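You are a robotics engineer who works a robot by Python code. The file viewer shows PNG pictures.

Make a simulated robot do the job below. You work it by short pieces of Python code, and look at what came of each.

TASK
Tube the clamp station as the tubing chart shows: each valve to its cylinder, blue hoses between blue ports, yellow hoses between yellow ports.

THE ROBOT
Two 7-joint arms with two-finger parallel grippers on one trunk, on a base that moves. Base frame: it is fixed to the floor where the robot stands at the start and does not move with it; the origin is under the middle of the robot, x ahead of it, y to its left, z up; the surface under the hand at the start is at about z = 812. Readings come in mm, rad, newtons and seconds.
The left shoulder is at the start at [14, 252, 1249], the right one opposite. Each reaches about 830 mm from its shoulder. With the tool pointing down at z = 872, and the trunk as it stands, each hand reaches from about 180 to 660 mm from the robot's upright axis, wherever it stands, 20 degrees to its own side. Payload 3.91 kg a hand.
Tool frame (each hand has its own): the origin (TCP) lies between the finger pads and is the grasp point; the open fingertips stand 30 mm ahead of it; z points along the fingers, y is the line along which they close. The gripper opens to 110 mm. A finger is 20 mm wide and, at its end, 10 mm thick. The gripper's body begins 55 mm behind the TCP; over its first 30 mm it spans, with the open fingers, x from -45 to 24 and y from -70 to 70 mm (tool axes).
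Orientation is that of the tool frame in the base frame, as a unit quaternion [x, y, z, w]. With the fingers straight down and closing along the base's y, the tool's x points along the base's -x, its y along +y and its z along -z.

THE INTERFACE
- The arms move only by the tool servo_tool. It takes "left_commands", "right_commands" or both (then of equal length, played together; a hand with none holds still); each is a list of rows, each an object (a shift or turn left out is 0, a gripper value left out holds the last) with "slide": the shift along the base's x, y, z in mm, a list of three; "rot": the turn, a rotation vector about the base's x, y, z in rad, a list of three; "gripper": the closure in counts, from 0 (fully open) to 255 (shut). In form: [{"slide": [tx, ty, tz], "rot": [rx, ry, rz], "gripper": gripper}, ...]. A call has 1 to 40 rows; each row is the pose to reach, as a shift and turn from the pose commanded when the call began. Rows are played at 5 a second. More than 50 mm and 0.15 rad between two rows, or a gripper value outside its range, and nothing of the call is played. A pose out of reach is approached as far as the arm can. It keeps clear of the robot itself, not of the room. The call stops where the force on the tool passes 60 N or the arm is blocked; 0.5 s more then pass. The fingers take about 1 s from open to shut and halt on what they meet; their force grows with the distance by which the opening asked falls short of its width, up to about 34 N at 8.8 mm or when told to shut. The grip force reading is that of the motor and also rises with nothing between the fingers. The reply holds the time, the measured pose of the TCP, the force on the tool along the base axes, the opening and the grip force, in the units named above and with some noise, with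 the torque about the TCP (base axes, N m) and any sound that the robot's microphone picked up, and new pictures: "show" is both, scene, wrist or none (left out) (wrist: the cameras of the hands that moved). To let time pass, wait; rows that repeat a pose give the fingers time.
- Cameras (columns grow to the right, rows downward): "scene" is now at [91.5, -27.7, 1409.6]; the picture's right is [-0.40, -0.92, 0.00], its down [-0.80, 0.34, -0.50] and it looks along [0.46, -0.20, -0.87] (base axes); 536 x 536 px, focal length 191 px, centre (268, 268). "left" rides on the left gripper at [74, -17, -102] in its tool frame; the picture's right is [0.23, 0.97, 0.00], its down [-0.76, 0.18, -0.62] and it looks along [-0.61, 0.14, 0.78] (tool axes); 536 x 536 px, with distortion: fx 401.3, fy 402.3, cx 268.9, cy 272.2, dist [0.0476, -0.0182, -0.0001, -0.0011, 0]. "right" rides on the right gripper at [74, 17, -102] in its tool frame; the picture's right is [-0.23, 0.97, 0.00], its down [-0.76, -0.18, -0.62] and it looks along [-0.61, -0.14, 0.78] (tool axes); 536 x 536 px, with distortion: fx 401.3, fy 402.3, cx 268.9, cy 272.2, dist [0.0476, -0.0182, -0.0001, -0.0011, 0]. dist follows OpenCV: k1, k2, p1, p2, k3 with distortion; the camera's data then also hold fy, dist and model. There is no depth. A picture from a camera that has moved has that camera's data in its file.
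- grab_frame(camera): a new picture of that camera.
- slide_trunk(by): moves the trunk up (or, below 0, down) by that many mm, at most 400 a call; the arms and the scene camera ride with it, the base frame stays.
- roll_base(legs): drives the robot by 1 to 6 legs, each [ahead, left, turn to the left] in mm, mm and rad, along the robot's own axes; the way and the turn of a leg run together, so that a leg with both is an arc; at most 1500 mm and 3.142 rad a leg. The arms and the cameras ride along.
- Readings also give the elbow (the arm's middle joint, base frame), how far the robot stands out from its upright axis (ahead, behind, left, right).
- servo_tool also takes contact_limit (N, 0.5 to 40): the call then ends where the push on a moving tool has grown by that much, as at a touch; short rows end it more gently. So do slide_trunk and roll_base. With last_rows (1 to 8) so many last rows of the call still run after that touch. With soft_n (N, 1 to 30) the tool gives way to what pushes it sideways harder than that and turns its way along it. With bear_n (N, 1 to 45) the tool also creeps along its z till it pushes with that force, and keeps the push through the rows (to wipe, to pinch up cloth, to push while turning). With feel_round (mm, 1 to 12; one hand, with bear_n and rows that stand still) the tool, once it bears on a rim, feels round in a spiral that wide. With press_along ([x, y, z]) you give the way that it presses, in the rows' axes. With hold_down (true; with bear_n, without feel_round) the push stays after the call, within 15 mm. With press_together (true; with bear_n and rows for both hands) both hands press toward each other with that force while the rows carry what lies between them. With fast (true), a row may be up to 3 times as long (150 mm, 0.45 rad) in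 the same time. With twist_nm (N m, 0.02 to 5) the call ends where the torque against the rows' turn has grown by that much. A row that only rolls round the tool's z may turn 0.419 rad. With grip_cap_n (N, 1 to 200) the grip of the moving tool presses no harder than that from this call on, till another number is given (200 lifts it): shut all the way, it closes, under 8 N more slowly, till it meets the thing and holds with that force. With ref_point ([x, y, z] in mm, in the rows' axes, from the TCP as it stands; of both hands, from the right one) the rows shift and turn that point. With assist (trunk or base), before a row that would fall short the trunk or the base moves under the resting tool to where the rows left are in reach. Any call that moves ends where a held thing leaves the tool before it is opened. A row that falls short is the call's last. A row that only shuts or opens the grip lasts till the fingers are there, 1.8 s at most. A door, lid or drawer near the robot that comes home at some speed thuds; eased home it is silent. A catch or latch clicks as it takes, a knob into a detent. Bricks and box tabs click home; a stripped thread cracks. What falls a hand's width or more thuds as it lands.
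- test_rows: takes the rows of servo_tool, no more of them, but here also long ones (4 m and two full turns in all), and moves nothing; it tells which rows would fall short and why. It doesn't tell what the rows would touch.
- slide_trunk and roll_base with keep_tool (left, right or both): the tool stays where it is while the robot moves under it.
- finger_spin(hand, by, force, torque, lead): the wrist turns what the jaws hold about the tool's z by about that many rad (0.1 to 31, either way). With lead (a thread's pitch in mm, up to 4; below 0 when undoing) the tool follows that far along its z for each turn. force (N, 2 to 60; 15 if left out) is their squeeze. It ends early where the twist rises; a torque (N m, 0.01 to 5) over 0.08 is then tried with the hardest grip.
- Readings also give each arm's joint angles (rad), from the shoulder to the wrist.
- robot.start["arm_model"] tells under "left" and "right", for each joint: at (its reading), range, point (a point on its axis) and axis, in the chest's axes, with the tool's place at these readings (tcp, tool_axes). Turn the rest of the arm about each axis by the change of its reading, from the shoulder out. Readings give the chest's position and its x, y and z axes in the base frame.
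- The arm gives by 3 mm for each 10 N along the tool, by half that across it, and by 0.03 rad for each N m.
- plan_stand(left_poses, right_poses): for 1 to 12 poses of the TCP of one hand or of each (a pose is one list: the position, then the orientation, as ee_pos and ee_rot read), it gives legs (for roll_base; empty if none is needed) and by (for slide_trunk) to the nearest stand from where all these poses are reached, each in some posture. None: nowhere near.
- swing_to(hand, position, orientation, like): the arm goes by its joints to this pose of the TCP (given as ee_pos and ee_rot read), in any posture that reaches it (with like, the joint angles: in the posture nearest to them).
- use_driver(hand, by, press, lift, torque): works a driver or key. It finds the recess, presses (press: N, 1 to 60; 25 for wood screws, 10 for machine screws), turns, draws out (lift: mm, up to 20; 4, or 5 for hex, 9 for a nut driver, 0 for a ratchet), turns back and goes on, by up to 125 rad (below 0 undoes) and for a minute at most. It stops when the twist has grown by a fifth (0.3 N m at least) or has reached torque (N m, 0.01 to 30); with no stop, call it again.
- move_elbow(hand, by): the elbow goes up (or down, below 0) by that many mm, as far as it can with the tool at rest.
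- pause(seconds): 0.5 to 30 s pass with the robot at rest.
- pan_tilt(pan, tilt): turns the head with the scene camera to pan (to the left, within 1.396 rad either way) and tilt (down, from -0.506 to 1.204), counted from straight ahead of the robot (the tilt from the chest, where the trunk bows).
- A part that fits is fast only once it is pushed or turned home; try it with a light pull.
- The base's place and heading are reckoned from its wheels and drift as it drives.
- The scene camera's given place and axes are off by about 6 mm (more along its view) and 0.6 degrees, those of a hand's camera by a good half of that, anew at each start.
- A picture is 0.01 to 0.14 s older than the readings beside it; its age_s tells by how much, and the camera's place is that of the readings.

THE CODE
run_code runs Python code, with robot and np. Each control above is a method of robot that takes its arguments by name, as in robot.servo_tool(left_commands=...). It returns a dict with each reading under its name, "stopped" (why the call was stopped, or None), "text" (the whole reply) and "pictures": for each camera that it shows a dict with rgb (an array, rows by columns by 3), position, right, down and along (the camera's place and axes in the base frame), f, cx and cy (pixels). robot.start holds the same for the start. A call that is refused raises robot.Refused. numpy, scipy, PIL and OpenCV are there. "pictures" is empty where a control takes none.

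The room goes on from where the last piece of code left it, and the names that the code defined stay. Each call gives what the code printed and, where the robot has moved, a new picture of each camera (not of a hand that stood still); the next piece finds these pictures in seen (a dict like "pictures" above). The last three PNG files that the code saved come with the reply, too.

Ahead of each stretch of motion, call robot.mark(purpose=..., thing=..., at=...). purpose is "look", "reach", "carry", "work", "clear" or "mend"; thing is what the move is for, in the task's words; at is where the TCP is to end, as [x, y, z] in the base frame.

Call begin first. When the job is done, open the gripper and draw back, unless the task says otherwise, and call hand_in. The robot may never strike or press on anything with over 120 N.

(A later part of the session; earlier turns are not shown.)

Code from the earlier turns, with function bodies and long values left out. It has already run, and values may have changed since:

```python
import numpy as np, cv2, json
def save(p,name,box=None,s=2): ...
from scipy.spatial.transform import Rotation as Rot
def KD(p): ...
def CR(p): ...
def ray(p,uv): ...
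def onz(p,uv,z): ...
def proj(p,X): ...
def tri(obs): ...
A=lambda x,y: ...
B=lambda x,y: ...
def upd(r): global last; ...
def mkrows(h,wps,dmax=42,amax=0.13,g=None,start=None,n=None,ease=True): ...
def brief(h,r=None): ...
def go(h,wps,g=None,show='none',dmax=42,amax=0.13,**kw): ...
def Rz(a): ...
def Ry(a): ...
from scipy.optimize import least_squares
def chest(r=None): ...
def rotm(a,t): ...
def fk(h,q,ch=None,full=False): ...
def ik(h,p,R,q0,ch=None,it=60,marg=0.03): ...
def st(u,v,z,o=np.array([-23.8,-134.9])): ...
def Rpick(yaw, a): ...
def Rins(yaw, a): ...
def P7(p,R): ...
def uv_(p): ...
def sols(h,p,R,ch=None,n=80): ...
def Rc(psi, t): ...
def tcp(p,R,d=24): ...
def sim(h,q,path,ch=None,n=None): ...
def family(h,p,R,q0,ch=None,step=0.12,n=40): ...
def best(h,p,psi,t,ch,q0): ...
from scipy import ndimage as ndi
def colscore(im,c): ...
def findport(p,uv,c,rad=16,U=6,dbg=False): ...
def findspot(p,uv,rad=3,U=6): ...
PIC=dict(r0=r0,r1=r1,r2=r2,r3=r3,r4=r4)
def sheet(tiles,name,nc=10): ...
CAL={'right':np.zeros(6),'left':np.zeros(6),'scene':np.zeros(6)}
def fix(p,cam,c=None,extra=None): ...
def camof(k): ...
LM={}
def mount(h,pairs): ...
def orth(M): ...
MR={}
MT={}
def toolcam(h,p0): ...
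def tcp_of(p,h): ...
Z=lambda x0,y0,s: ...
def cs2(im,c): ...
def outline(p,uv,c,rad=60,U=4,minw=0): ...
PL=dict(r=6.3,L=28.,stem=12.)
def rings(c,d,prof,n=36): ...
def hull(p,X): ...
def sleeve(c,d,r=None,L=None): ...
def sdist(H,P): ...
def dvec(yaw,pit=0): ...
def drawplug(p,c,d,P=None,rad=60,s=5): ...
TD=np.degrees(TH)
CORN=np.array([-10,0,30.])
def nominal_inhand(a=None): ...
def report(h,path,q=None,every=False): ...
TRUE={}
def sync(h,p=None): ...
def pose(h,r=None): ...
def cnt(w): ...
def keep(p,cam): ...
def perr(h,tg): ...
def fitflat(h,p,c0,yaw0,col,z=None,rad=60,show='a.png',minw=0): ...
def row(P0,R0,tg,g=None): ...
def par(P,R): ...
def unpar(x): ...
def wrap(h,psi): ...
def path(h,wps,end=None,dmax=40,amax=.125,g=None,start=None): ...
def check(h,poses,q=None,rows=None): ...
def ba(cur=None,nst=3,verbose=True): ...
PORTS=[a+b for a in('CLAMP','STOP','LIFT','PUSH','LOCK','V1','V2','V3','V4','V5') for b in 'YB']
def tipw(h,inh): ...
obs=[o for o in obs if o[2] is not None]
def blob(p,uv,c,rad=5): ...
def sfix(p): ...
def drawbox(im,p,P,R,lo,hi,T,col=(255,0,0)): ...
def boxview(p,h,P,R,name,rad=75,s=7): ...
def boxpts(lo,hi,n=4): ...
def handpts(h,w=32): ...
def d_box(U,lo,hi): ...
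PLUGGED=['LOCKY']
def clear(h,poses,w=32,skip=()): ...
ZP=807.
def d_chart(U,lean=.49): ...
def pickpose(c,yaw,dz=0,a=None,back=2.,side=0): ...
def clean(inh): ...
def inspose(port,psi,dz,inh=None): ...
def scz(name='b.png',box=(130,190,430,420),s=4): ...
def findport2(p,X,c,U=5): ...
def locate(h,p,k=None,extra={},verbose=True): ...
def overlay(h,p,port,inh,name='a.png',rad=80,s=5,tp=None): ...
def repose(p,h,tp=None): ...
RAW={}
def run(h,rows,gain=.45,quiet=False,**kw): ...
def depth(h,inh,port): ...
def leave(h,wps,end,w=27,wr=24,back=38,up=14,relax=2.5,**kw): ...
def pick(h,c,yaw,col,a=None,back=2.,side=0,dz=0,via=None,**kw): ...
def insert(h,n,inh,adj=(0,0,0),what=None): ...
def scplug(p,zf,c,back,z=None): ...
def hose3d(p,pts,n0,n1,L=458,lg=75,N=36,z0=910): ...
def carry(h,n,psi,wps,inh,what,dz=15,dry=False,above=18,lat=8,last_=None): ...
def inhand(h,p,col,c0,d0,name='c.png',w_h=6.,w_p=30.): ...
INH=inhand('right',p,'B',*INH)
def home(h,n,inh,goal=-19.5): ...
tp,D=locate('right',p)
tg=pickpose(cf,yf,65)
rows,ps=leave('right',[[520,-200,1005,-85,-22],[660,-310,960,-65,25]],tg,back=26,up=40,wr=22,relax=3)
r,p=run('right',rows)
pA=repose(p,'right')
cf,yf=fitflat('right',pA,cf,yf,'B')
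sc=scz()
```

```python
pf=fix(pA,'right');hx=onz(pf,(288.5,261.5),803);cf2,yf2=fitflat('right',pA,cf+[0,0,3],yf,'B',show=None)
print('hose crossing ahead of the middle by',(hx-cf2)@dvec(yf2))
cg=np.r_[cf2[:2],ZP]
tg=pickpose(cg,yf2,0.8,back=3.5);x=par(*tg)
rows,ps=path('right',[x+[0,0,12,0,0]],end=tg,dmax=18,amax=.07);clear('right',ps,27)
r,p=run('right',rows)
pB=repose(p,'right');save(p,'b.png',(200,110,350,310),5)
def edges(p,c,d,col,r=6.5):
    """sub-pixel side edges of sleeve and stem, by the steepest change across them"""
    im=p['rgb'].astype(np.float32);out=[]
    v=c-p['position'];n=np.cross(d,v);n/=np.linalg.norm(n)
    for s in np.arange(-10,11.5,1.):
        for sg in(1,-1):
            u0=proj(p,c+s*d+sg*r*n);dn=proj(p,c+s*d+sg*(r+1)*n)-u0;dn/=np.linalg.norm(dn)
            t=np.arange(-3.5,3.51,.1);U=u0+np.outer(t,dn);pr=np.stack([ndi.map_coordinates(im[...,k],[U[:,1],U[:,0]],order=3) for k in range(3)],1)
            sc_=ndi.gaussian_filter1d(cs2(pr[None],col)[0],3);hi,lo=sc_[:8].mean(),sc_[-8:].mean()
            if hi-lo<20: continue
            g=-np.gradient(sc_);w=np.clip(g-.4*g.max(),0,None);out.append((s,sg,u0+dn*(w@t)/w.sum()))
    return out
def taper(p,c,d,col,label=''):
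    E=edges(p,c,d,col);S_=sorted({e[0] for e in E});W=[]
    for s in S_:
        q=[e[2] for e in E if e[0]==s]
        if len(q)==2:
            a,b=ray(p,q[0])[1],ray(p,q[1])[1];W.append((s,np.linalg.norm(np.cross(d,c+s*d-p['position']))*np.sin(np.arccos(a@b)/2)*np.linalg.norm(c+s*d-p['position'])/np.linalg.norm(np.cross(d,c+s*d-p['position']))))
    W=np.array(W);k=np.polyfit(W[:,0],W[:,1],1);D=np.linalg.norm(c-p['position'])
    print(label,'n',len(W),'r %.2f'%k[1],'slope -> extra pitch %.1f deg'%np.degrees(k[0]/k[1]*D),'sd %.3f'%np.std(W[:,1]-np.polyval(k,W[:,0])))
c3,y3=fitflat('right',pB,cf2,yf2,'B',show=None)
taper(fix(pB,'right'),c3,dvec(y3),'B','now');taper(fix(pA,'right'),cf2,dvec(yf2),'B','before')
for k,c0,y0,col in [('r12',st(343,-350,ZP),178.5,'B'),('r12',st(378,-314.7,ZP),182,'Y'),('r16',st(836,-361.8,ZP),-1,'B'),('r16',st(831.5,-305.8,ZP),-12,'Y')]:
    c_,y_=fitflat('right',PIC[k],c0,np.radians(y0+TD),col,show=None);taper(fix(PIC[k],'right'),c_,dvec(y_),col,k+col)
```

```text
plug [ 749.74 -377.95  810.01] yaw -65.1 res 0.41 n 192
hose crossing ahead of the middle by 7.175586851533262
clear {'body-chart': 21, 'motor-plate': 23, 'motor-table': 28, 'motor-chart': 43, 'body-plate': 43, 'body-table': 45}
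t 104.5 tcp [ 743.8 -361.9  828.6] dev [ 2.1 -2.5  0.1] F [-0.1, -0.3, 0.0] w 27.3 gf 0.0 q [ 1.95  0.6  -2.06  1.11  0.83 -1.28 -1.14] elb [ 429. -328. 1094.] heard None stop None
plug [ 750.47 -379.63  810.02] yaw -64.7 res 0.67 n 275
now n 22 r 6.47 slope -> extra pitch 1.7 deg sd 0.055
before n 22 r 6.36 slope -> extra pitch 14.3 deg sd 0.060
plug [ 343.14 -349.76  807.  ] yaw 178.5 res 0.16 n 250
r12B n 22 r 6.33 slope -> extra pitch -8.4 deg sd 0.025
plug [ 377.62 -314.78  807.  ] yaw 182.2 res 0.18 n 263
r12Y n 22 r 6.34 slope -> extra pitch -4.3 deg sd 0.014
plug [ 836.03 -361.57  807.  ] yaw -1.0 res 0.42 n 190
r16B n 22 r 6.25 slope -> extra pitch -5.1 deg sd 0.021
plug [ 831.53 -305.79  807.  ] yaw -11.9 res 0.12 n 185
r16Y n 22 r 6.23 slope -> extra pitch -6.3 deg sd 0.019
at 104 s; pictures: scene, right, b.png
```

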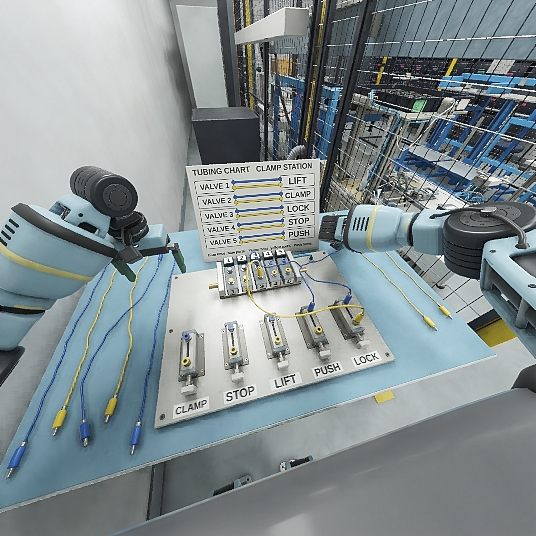

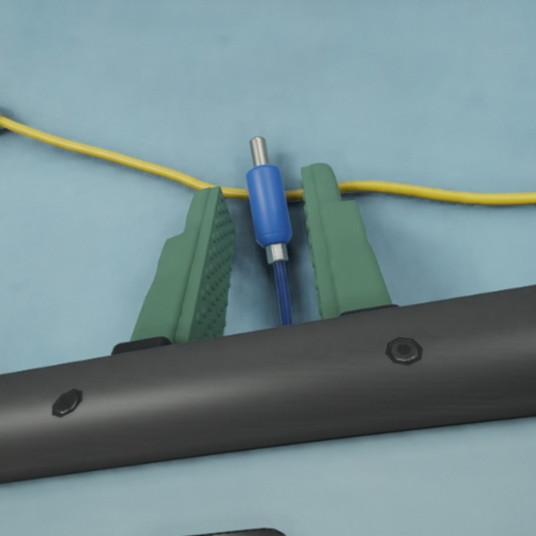

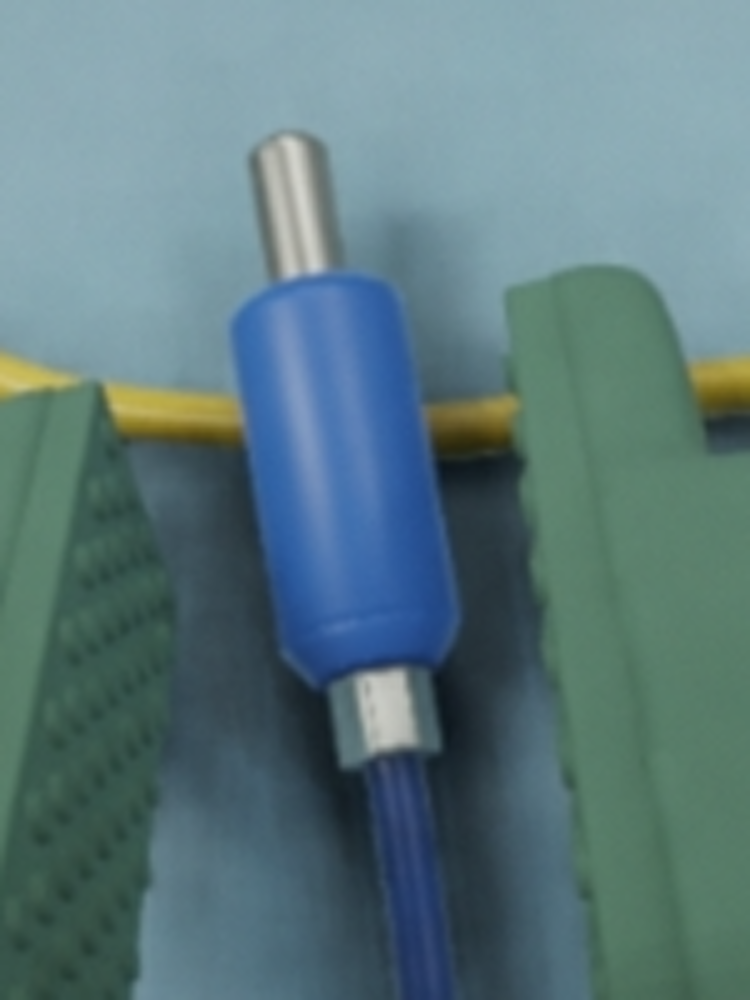

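```python
r,p=run('right',[{'slide':[0,0,0],'gripper':255}])
P,R=pose('right');d0=R.inv().apply(dvec(y3,np.radians(8)));c0=R.inv().apply(np.r_[c3[:2],809.7]-P);print(c0,d0,(P+R.apply(CORN))[2])
INH=clean(inhand('right',p,'B',c0,d0))
x=par(*pose('right'))
W=[x+[-4,8,50,0,0],[715,-290,935,-70,22],[680,-160,950,-80,-28]]
carry('right','V5B',-85,W,INH,'',lat=14,dry=True)
```

```text
t 105.0 tcp [ 743.9 -361.7  828.8] dev [ 1.3 -1.3  0.3] F [0.0, -0.1, 0.1] w 11.3 gf 33.6 q [ 1.95  0.6  -2.06  1.11  0.83 -1.28 -1.14] elb [ 429. -328. 1094.] heard None stop None
[-1.75  1.12 27.37] [ 0.74 -0.01  0.67] 801.6914234112176
inhand [-1.11  0.   27.95] [0.74 0.   0.67] dx 0.9 res 0.27 n 71
check n 18 q [ 1.78  0.74 -1.39  1.24  2.2  -1.24 -1.34] elb widest [ 397. -371. 1097.] minz 1075 marg j6 0.44 err 0.0 wrist umax 701 dq 0.12 every row is in reach
clear {'fing-solen': 11, 'fing-valves': 14, 'fing-V5Y': 17, 'fing-silenc': 27, 'fing-V4B': 31, 'fing-V4Y': 37}
at 105 s; pictures: scene, right, c.png
```

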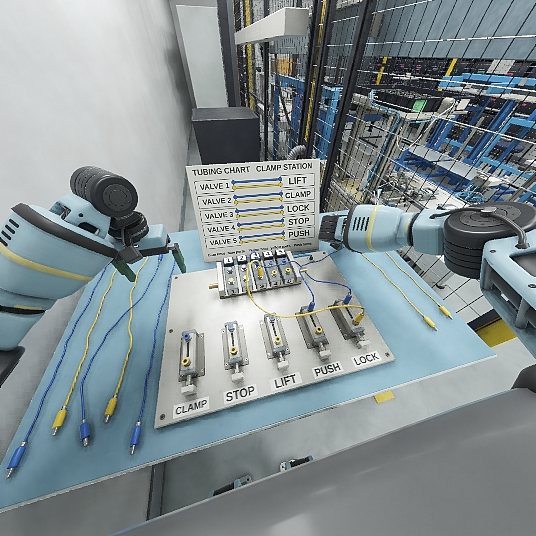

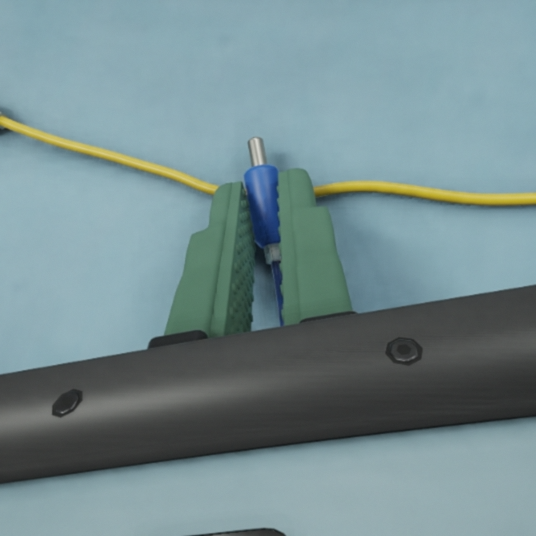

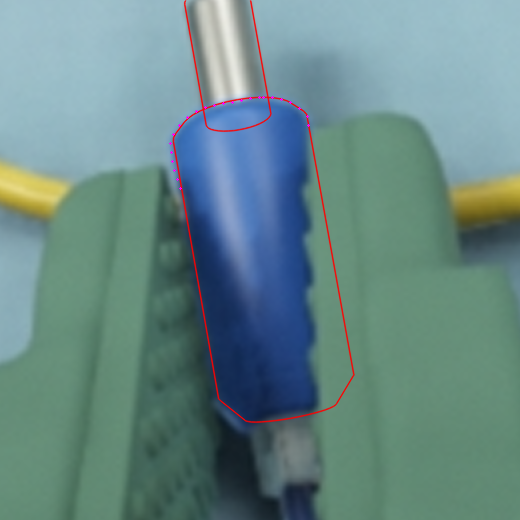

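```python
p=carry('right','V5B',-85,W,INH,'blue hose from PUSH to the blue port of valve 5',lat=14);sc=scz()
```

```text
check n 18 q [ 1.78  0.74 -1.39  1.24  2.2  -1.24 -1.34] elb widest [ 397. -371. 1097.] minz 1075 marg j6 0.44 err 0.0 wrist umax 701 dq 0.12 every row is in reach
clear {'fing-solen': 11, 'fing-valves': 14, 'fing-V5Y': 17, 'fing-silenc': 27, 'fing-V4B': 31, 'fing-V4Y': 37}
t 109.1 tcp [ 670.1 -107.5  924. ] dev [-1.6  0.2 -1.6] F [-0.5, 0.6, -0.7] w 11.3 gf 33.9 q [ 1.77  0.74 -1.39  1.24  2.21 -1.24 -1.35] elb [ 397. -365. 1076.] heard None stop None
seen {'V4Y': 1.0, 'V4B': 7.6, 'V5Y': 0.1, 'V5B': 0.7} shift [-1.    1.33 -2.31]
tip-port [-1.8   1.61 12.07] axis [-0.  0. -1.]
at 109 s; pictures: scene, right, a.png, b.png
```

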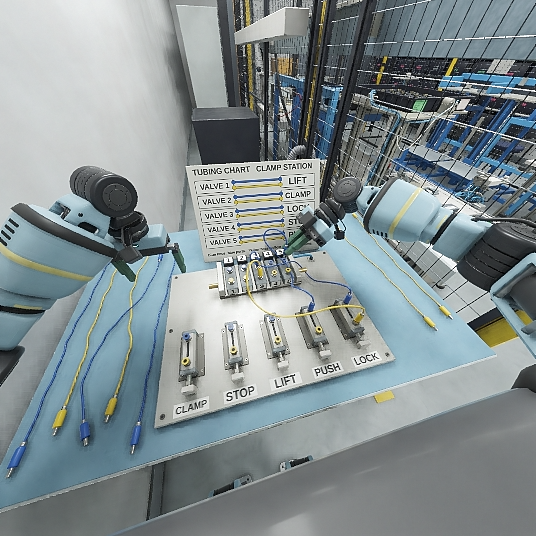

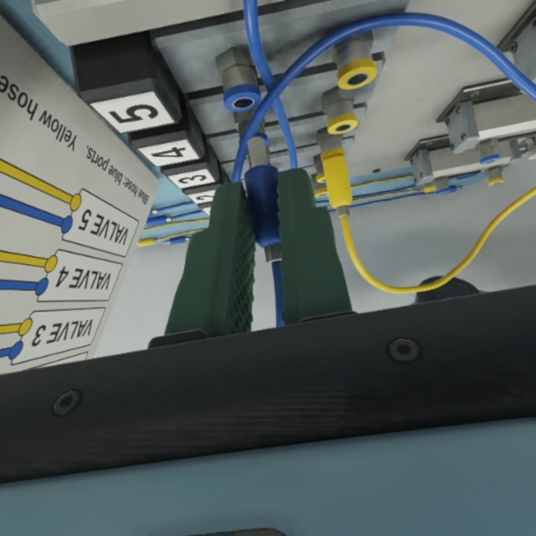

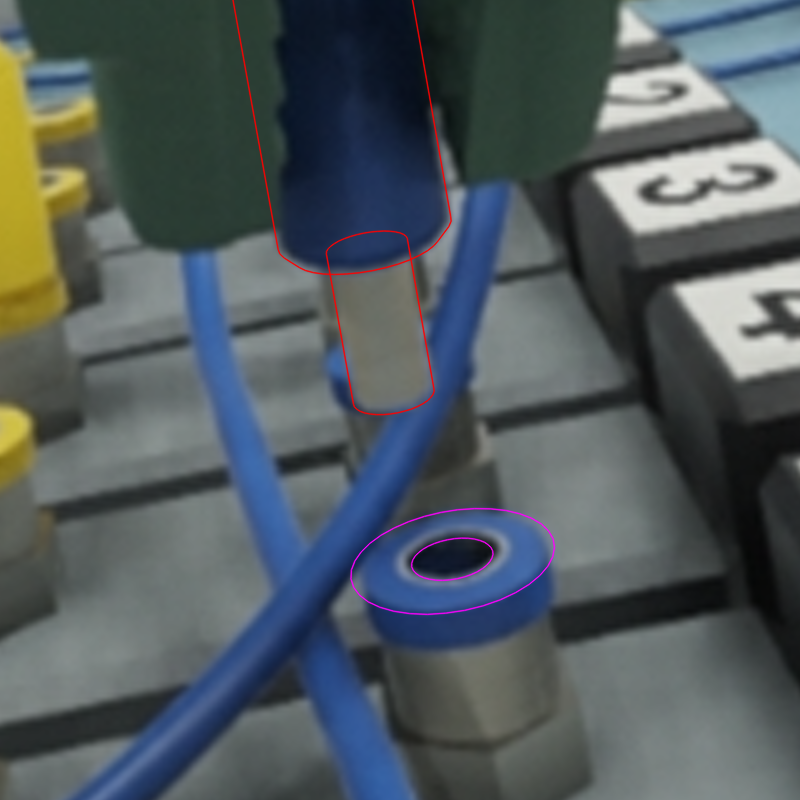

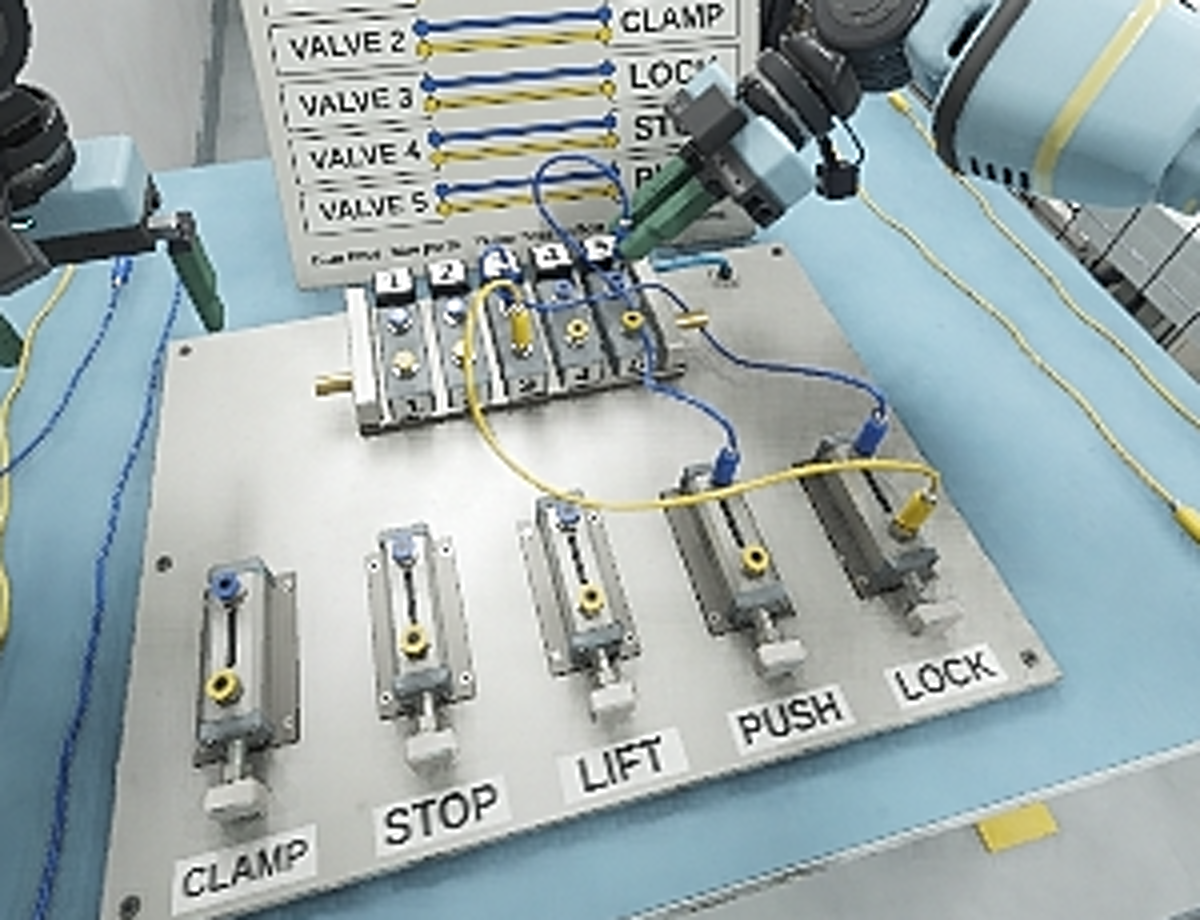

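```python
def locate(h,p,k=None,extra={},verbose=True,excl=()):
    pf=fix(p,h);D={}
    for n in PORTS:
        if n in PLUGGED or n in excl: continue
        v=LM[n]-pf['position']
        if v@pf['along']<60 or np.linalg.norm(v)>420 or v@pf['along']<.65*np.linalg.norm(v): continue
        u=findport2(pf,LM[n],n[-1])
        if u is not None and np.linalg.norm(u-proj(pf,LM[n]))<14: D[n]=u
    D.update(extra);sg=np.array([.002]*3+[1.]*3)
    while True:
        if not D: print('no ports seen');return tcp_of(p,h),D
        X=np.array([LM[n] for n in D]);Uv=np.array(list(D.values()))
        f=least_squares(lambda x:np.r_[((np.atleast_2d(proj(fix(pf,h,x*sg),X))-Uv)/.35).ravel(),x],np.zeros(6),loss='soft_l1')
        e=np.linalg.norm((np.atleast_2d(proj(fix(pf,h,f.x*sg),X))-Uv),axis=1)
        if e.max()<1.3: break
        n=list(D)[e.argmax()];D.pop(n)
        if verbose: print('dropped',n,e.max().round(1))
    q=fix(pf,h,f.x*sg);Rn=CR(q)@Rot.from_rotvec(CAL[h][:3]).as_matrix().T
    R=Rn@MR[h].T;P=q['position']-Rn@CAL[h][3:]-R@MT[h]
    if verbose: print('seen',{n:round(float(x),1) for n,x in zip(D,e)},'shift',P-tcp_of(p,h)[0])
    if k:
        for n,x in zip(D,e):
            if not any(o[0]==k and o[1]==n for o in obs): obs.append((k,n,D[n]))
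    return (P,Rot.from_matrix(R)),D
TRUE['right'],D=locate('right',p);overlay('right',p,LM['V5B'],INH)
def stemx(h,p,inh,label=''):
    """lateral offset of the stem against the model, mm, from its two edges"""
    pf=fix(toolcam(h,p),h);c,d=inh;n=np.array([0,1.,0]);im=p['rgb'].astype(np.float32);out=[]
    t=np.arange(-4.6,4.61,.05)
    for s in np.arange(17,23.1,1.):
        U=proj(pf,c+s*d+np.outer(t,n));pr=np.stack([ndi.map_coordinates(im[...,k],[U[:,1],U[:,0]],order=3) for k in range(3)],1)
        out.append(np.linalg.norm(np.gradient(pr,axis=0),axis=1))
    g=np.mean(out,0);a=(t<-2.2);b=(t>2.2);print(label,'edges',t[a][g[a].argmax()].round(2),t[b][g[b].argmax()].round(2))
ok,p=insert('right','V5B',INH,what='push the blue hose into the blue port of valve 5')
overlay('right',p,LM['V5B'],INH,tp=RAW['right'],name='b.png')
```

```text
dropped V4B 7.5
seen {'V4Y': 0.8, 'V5Y': 0.2, 'V5B': 0.2} shift [ 0.02  1.18 -1.77]
tip-port [-1.74  1.69 11.81] axis [-0.    0.01 -1.  ]
t 110.7 tcp [ 673.  -108.8  907.4] dev [ 0.9 -1.2  3.5] F [-3.6, 0.2, 4.4] w 11.3 gf 34.2 q [ 1.75  0.73 -1.39  1.2   2.21 -1.24 -1.38] elb [ 401. -359. 1066.] heard None stop None
   depth [ 0.87 -1.17 -2.95]
t 112.0 tcp [ 673.  -108.3  900.1] dev [ 1.  -0.7  9.2] F [-3.0, -1.1, 12.3] w 11.3 gf 34.2 q [ 1.73  0.72 -1.38  1.19  2.21 -1.23 -1.4 ] elb [ 398. -359. 1058.] heard snap stop None
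   depth [  1.1   -0.34 -10.1 ]
t 112.6 tcp [ 673.6 -108.3  899.2] dev [ 1.6 -0.8 -3.2] F [0.2, -0.5, -9.6] w 11.3 gf 34.2 q [ 1.74  0.72 -1.38  1.2   2.19 -1.23 -1.38] elb [ 398. -362. 1064.] heard None stop None
   depth [  1.49  -1.27 -11.44]
tip-port [  1.49  -1.27 -11.44] axis [-0.01 -0.   -1.  ]
at 113 s; pictures: scene, right, a.png, b.png
```

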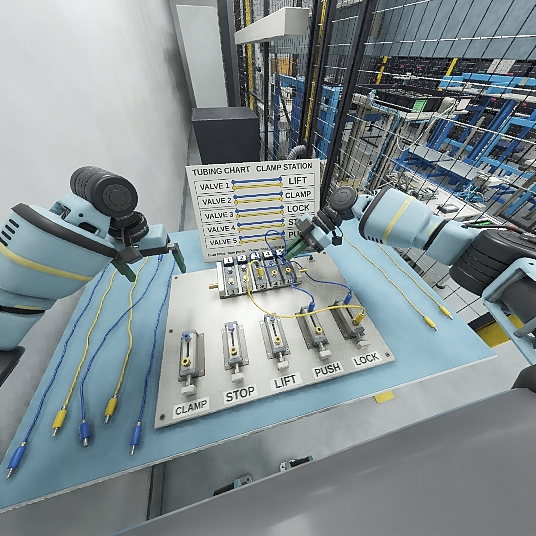

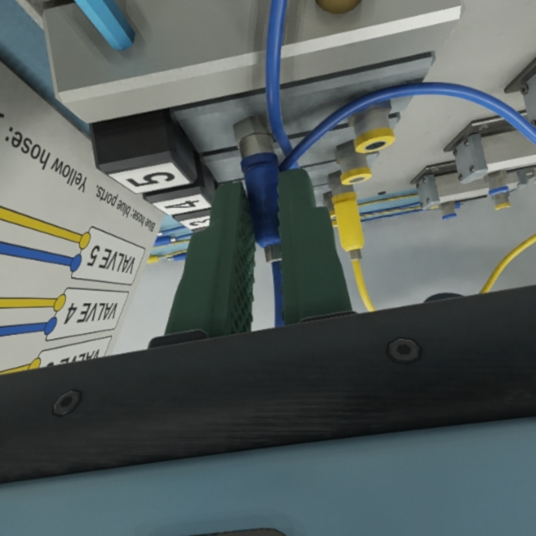

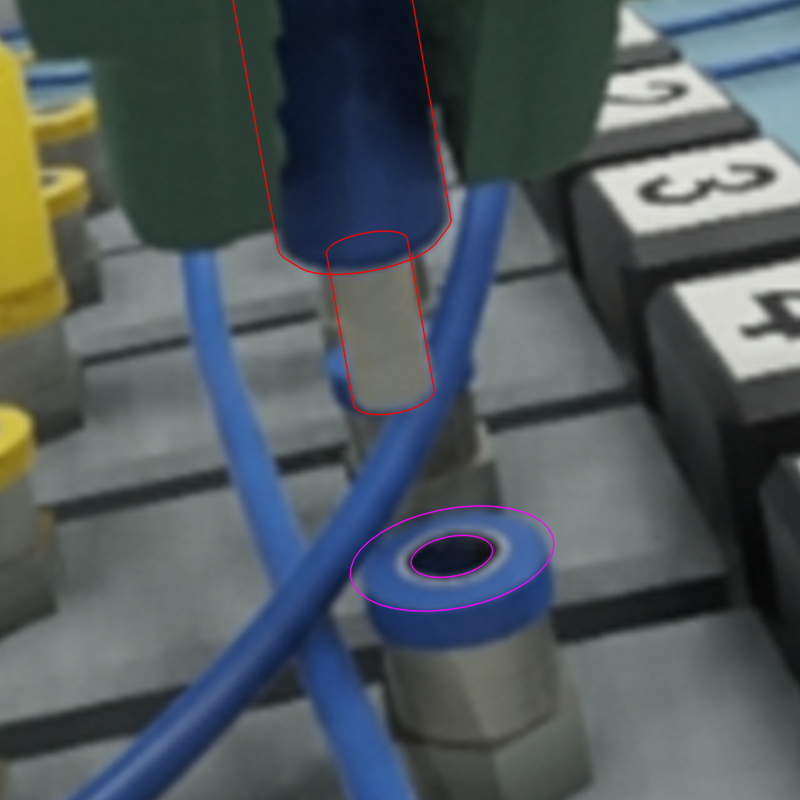

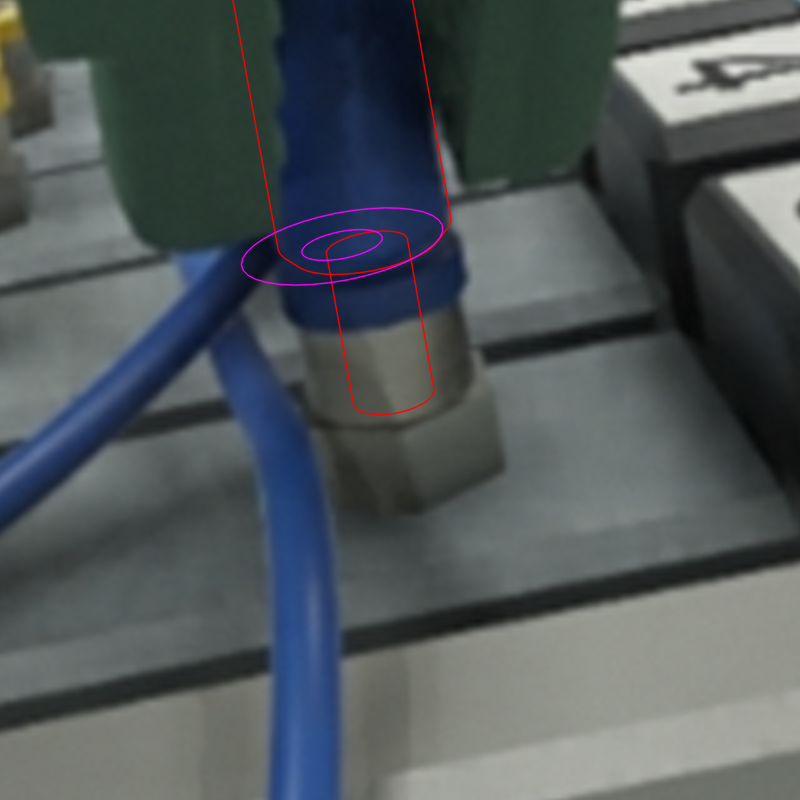

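```python
pq=p
r,p=run('right',[{'slide':[0,0,z]} for z in(-6,-11,-15,-17)],contact_limit=32,gain=0)
t=[cv2.resize(np.ascontiguousarray(q['rgb'][110:200,220:310][::-1,::-1]),None,fx=6,fy=6,interpolation=cv2.INTER_CUBIC) for q in(pq,p)];sheet(t,'a.png',2)
print(tipw('right',INH)-LM['V5B'])
```

```text
t 113.7 tcp [ 672.5 -107.2  898.9] dev [ 0.7  0.4 13.6] F [-5.7, -3.6, 15.9] w 11.3 gf 33.5 q [ 1.72  0.72 -1.36  1.18  2.2  -1.24 -1.41] elb [ 400. -359. 1061.] heard None stop None
[  0.   0. -25.]
at 114 s; pictures: scene, a.png
```

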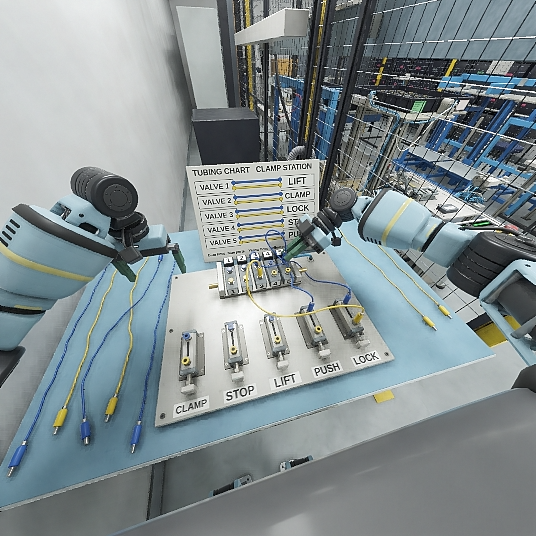

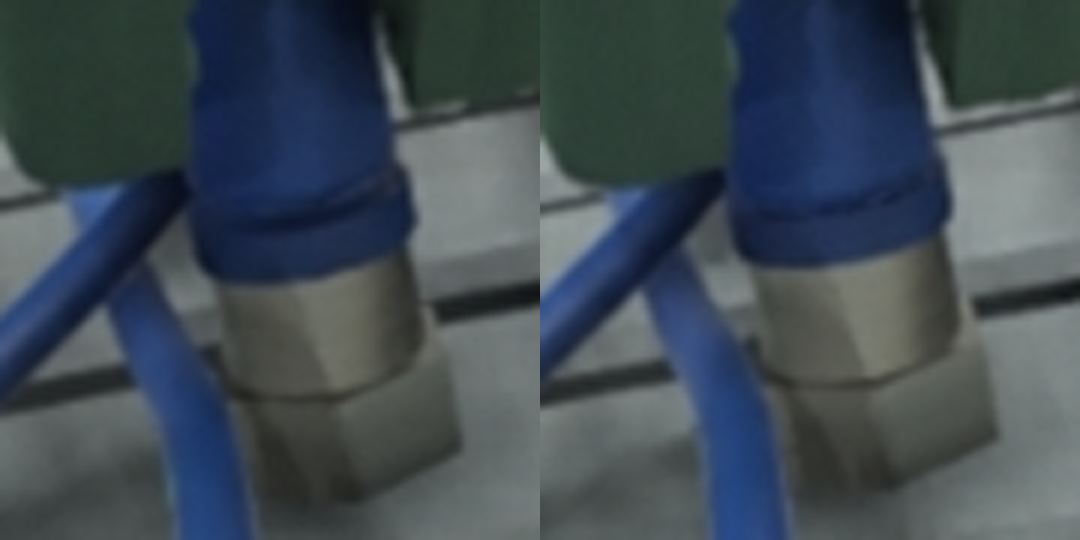

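```python
sc=scz('b.png',(380,280,480,380),9)
def scblob(p,uv,col,rad=9):
    b=blob(p,uv,col,rad);b=blob(p,b,col,rad-2);X=onz(sfix(p),b,ZP);print('scene',b,uv_(X));return X
cy=scblob(sc,(428,322),'Y');c3y=scblob(sc,(444,311),'Y')
yy=np.radians(181+TD)
tg=pickpose(cy,yy,35)
rows,ps=leave('right',[[630,-230,985,-110,-18],[480,-385,935,-160,30]],tg,back=34,up=30,wr=21,relax=-13.3)
rows[0]['gripper']=255
q=check('right',ps,rows=rows);clear('right',ps,24,skip=('V5B',))
robot.mark(purpose='reach',thing='near plug of the second yellow hose',at=pickpose(cy,yy)[0].tolist())
rows.insert(1,rows[1])
r,p=run('right',rows);perr('right',tg)
cy,yy=fitflat('right',repose(p,'right'),cy,yy,'Y');sc=scz()
```

```text
scene [428.1  321.34] [ 403.83 -427.27  807.  ]
scene [443.48 310.22] [ 421.58 -498.    807.  ]
check n 22 q [ 1.99  1.17 -2.    1.42  1.81 -1.97  0.21] elb widest [ 289. -461. 1137.] minz 1068 marg j6 0.00 err 0.0 wrist umax 687 dq 0.14 every row is in reach
clear {'fing-solen': 21, 'fing-V5Y': 27, 'fing-valves': 28, 'fing-silenc': 41, 'fing-supply': 48, 'fing-V4B': 53}
t 119.3 tcp [ 423.2 -425.9  866.2] dev [1.  0.9 3.6] F [-0.8, 0.2, 0.3] w 27.3 gf 0.1 q [ 2.03  1.17 -2.04  1.41  1.82 -1.96  0.19] elb [ 293. -458. 1126.] heard None stop None
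   pose err [0.43 0.39 1.6 ] [1.66 0.02 2.46] mrad
plug [ 406.49 -424.76  806.99] yaw 183.8 res 0.43 n 207
at 119 s; pictures: scene, right, a.png, b.png
```

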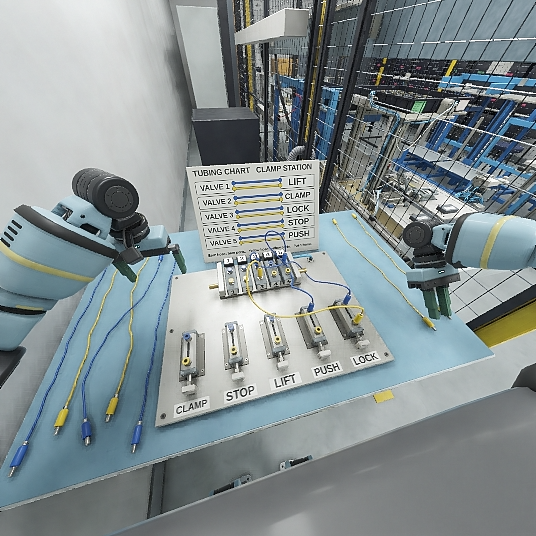

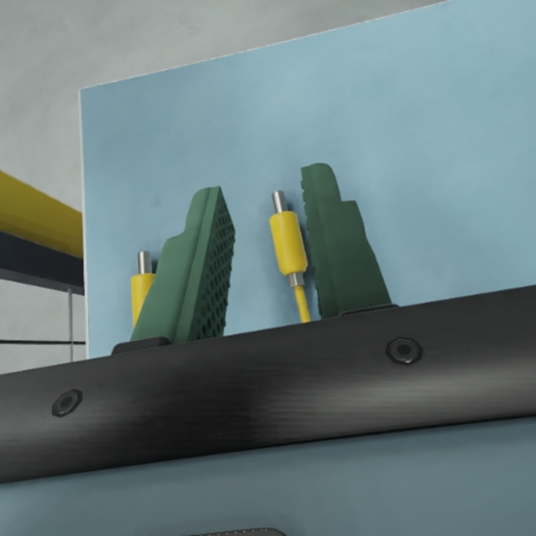

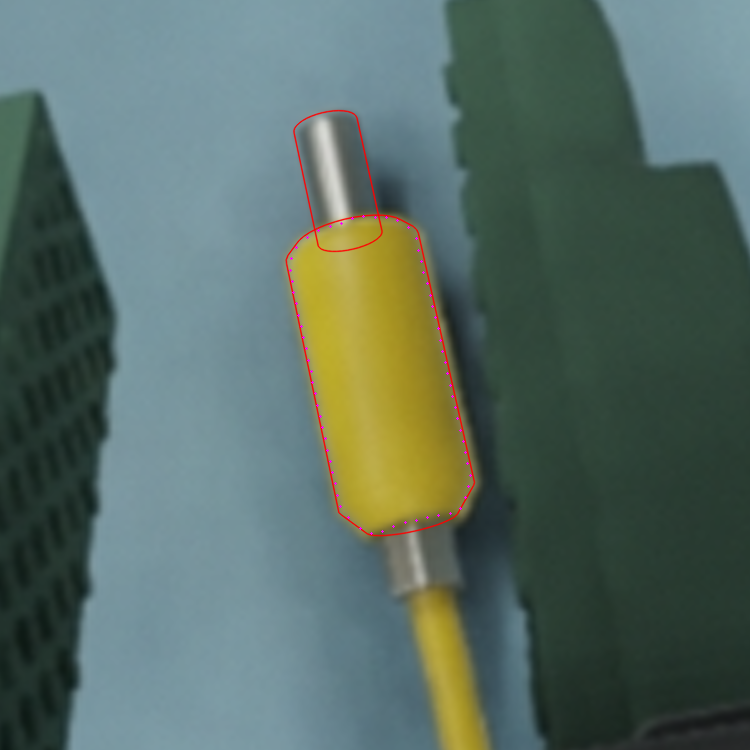

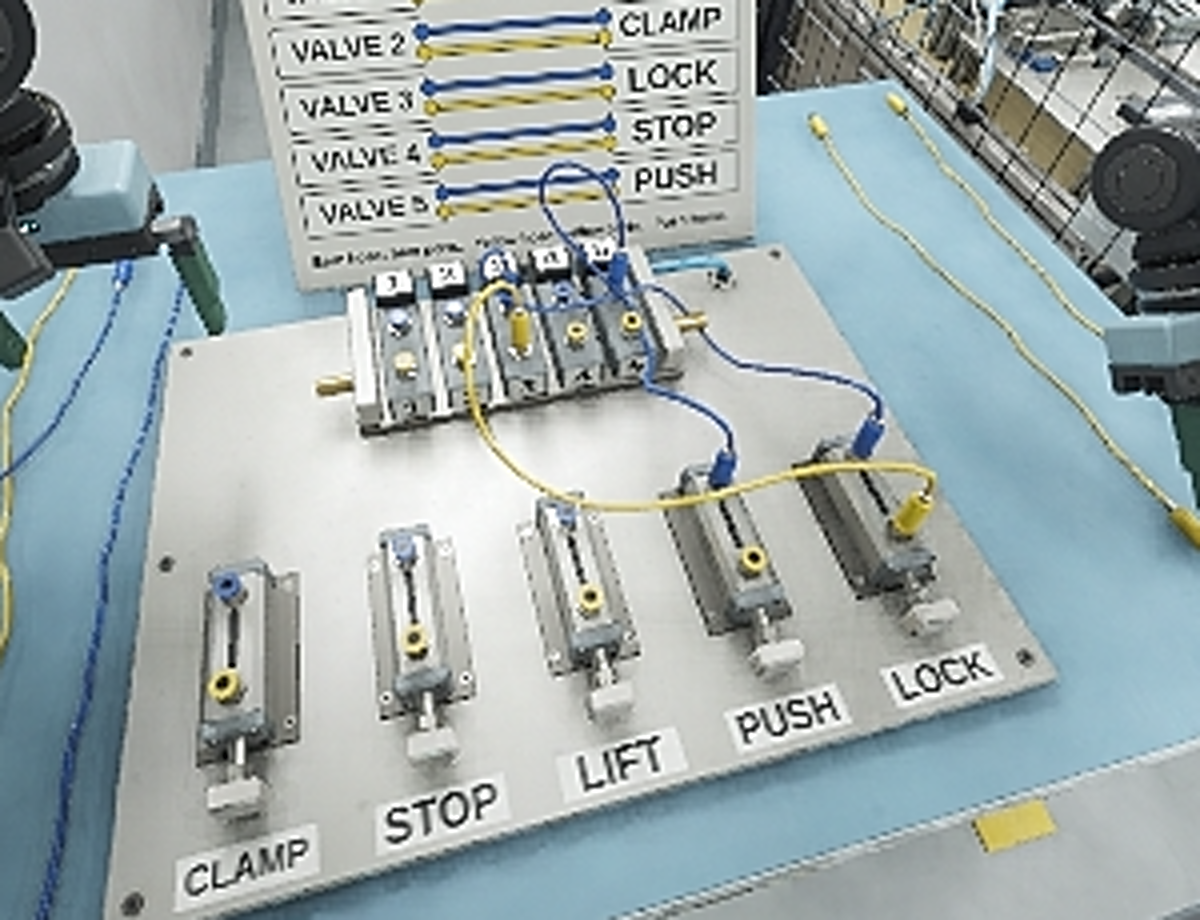

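```python
def pick(h,c,yaw,col,a=None,back=2.,side=0,dz=-.9,via=None,**kw):
    tg=pickpose(c,yaw,dz,a=a,back=back,side=side);x=par(*tg)
    rows,ps=path(h,via if via is not None else [x+[0,0,9,0,0]],end=tg,dmax=18,amax=.07)
    rows.append(dict(rows[-1],gripper=255))
    r,p=run(h,rows,**kw)
    P,R=pose(h);cz=(P+R.apply(CORN))[2];czr=(RAW[h][0]+RAW[h][1].apply(CORN))[2];F=r[h+'_force'][2]
    hgt=6.5 if F>1.2 else np.clip(c[2]-(cz+czr)/2,5.3,6.4);print('   corner z %.1f read %.1f height %.1f'%(cz,czr,hgt))
    d0=R.inv().apply(dvec(yaw));n0=np.cross([0,1,0],d0)
    assert 10.3<r[h+'_grip_width']<12.6
    return clean(inhand(h,p,col,CORN+d0*back+n0*hgt,d0)),p
TRUE['right']=(TRUE['right'][0]+[0,0,1.2],TRUE['right'][1])
cy,yy=fitflat('right',repose(p,'right'),cy,yy,'Y',show=None)
INH,p=pick('right',cy,yy,'Y')
x=par(*pose('right'))
W=[x+[-6,10,60,3,-8],[385,-290,1025,210,18],[560,-130,1000,235,-28]]
carry('right','V4Y',-118,W,INH,'',dry=True)
```

```text
plug [ 406.14 -424.85  806.99] yaw 183.8 res 0.19 n 209
t 120.9 tcp [ 425.1 -423.9  826.8] dev [ 0.4 -0.3  0.1] F [0.4, 0.1, 0.5] w 11.3 gf 33.8 q [ 1.93  1.11 -2.05  1.35  1.79 -1.88  0.15] elb [ 309. -446. 1109.] heard None stop None
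   corner z 799.9 read 800.0 height 6.4
inhand [-3.75  0.   27.51] [0.64 0.   0.77] dx 0.1 res 0.10 n 51
check n 20 q [ 2.21  0.86 -2.02  1.88  1.71 -0.55 -0.17] elb widest [ 225. -483. 1173.] minz 1122 marg j6 0.00 err 0.0 wrist umax 562 dq 0.25 every row is in reach
clear {'fing-valves': 13, 'fing-V5Y': 18, 'fing-V3Y': 20, 'fing-V5B': 22, 'fing-V4B': 22, 'fing-silenc': 26}
at 121 s; pictures: scene, right, c.png
```

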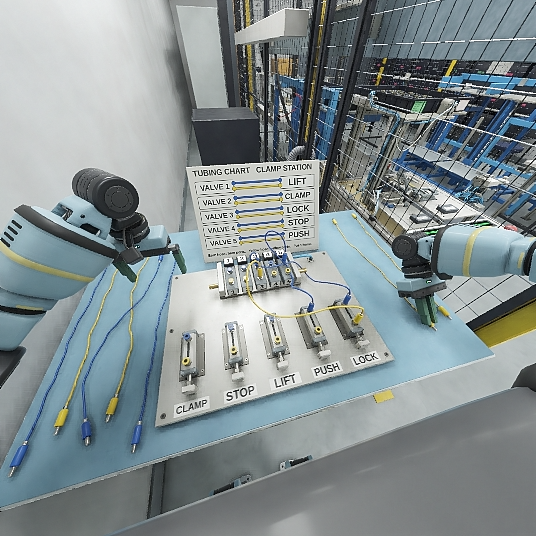

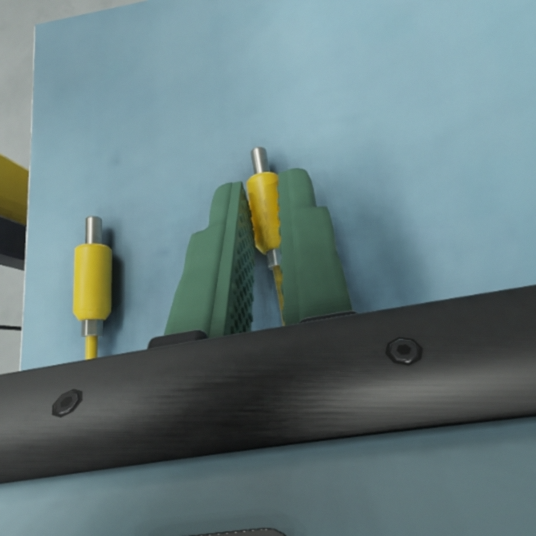

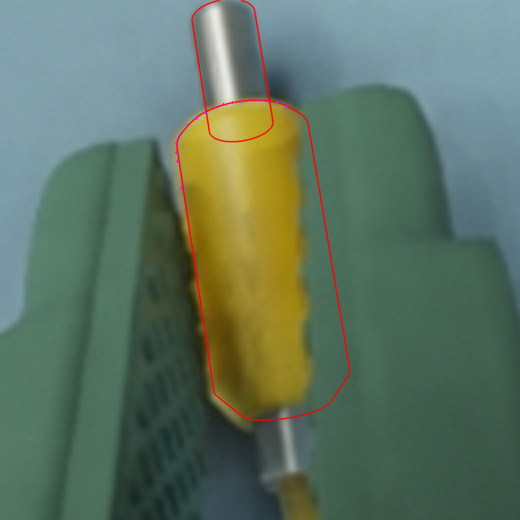

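```python
c3y,y3y=fitflat('right',repose(p,'right'),c3y,np.radians(180+TD),'Y',show=None)
p=carry('right','V4Y',-118,W,INH,'yellow hose to the yellow port of valve 4');sc=scz()
```

```text
plug [ 423.85 -494.67  806.99] yaw 179.1 res 0.56 n 266
check n 20 q [ 2.21  0.86 -2.02  1.88  1.71 -0.55 -0.17] elb widest [ 225. -483. 1173.] minz 1122 marg j6 0.00 err 0.0 wrist umax 562 dq 0.25 every row is in reach
clear {'fing-valves': 13, 'fing-V5Y': 18, 'fing-V3Y': 20, 'fing-V5B': 22, 'fing-V4B': 22, 'fing-silenc': 26}
t 125.3 tcp [620.6 -61.4 926.7] dev [1.8 0.2 0.3] F [-0.1, -0.6, 0.1] w 11.2 gf 33.9 q [ 2.1   0.89 -1.85  1.88  1.64 -0.64 -0.16] elb [ 372. -402. 1146.] heard None stop None
seen {'V1Y': 0.1, 'V2Y': 0.1, 'V4Y': 0.0, 'V5Y': 0.1} shift [-0.27  1.04 -0.75]
tip-port [ 0.54  1.16 14.4 ] axis [ 0.  0. -1.]
at 125 s; pictures: scene, right, a.png, b.png
```

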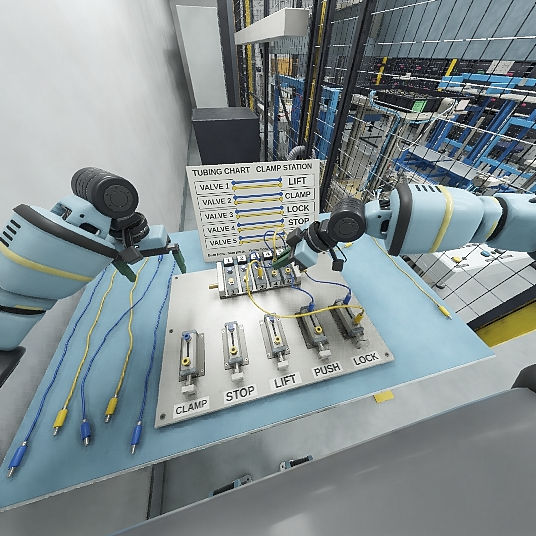

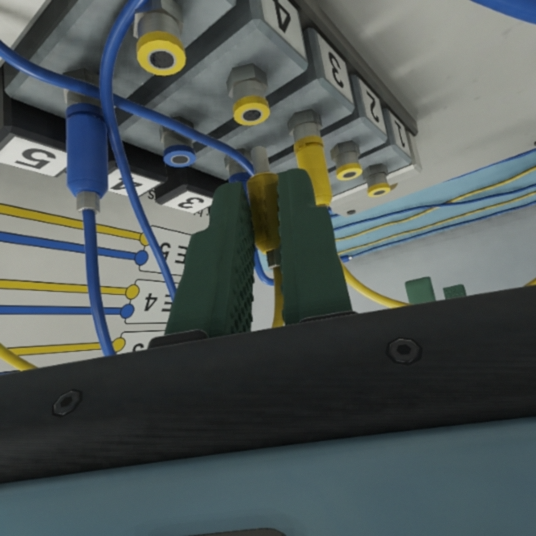

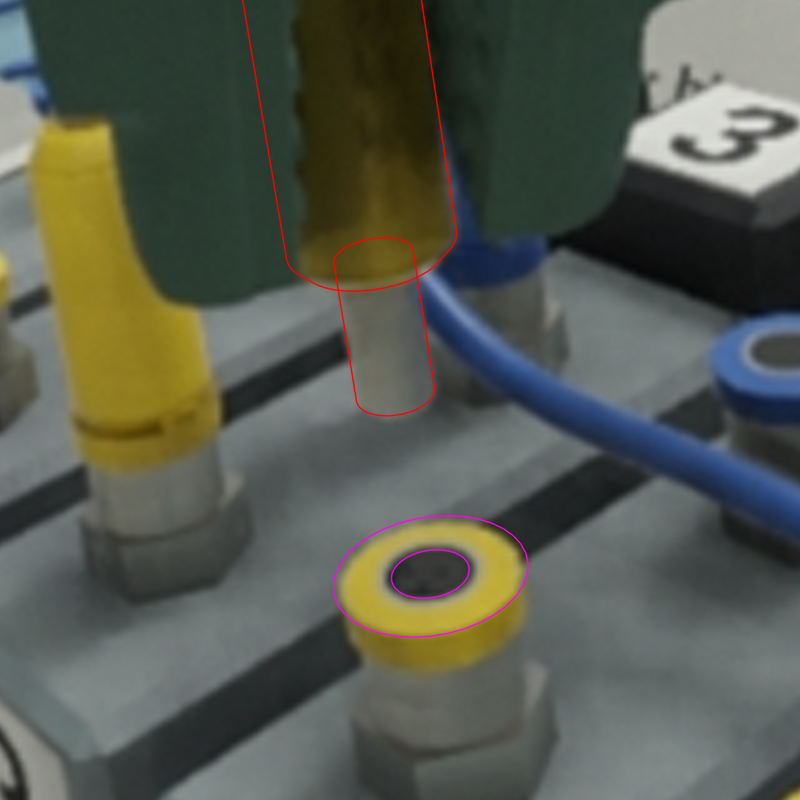

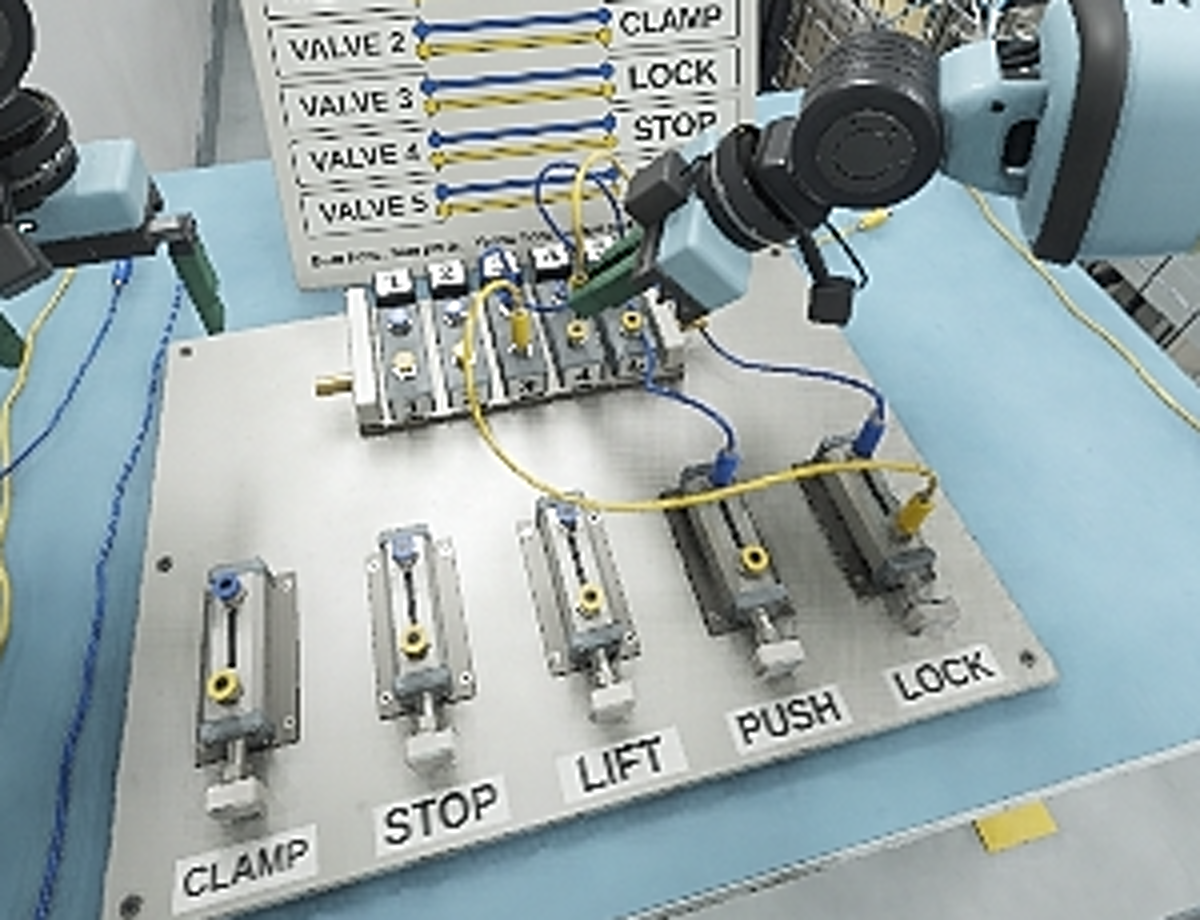

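```python
def insert(h,n,inh,adj=(0,0,0),what=None):
    port=LM[n];off=tipw(h,inh)-port-np.array(adj);P0=pose(h)[0]
    robot.mark(purpose='work',thing=what or 'push the hose home into port '+n,at=(P0-off-[0,0,11.3]).tolist())
    zs=[z for z in(10,5.5,2,-1,-4,-6.5) if z<off[2]-1.5]
    rows=[{'slide':[-off[0],-off[1],z-off[2]]} for z in zs]
    r,p=run(h,rows,contact_limit=10,gain=0);d=depth(h,inh,port);print('   depth',d)
    if r['stopped'] and d[2]>-2.5 or d[2]>-1.5: print('NOT IN');return False,p
    return home(h,n,inh)
ok,p=insert('right','V4Y',INH,what='push the yellow hose into the yellow port of valve 4')
overlay('right',p,LM['V4Y'],INH,tp=RAW['right']);sc=scz('b.png',(255,205,375,315),8)
```

```text
t 126.9 tcp [619.7 -61.4 908. ] dev [0.8 0.3 3.1] F [0.3, 1.3, 4.7] w 11.2 gf 34.3 q [ 2.05  0.89 -1.86  1.87  1.61 -0.61 -0.17] elb [ 371. -403. 1135.] heard None stop None
   depth [ 1.05  0.54 -3.22]
t 128.2 tcp [620.  -62.  898.8] dev [ 1.  -0.3  6.9] F [-3.2, 0.7, 13.7] w 11.2 gf 34.6 q [ 2.03  0.89 -1.86  1.85  1.61 -0.59 -0.18] elb [ 376. -398. 1131.] heard snap stop None
   depth [  1.4    0.23 -12.28]
t 128.7 tcp [619.  -60.9 899.1] dev [ 0.2  1.  -4.3] F [1.7, 5.1, -7.0] w 11.2 gf 34.3 q [ 2.06  0.88 -1.88  1.86  1.62 -0.6  -0.17] elb [ 376. -399. 1136.] heard None stop None
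   depth [  0.     1.1  -12.36]
tip-port [  0.     1.1  -12.36] axis [-0.  0. -1.]
at 129 s; pictures: scene, right, a.png, b.png
```

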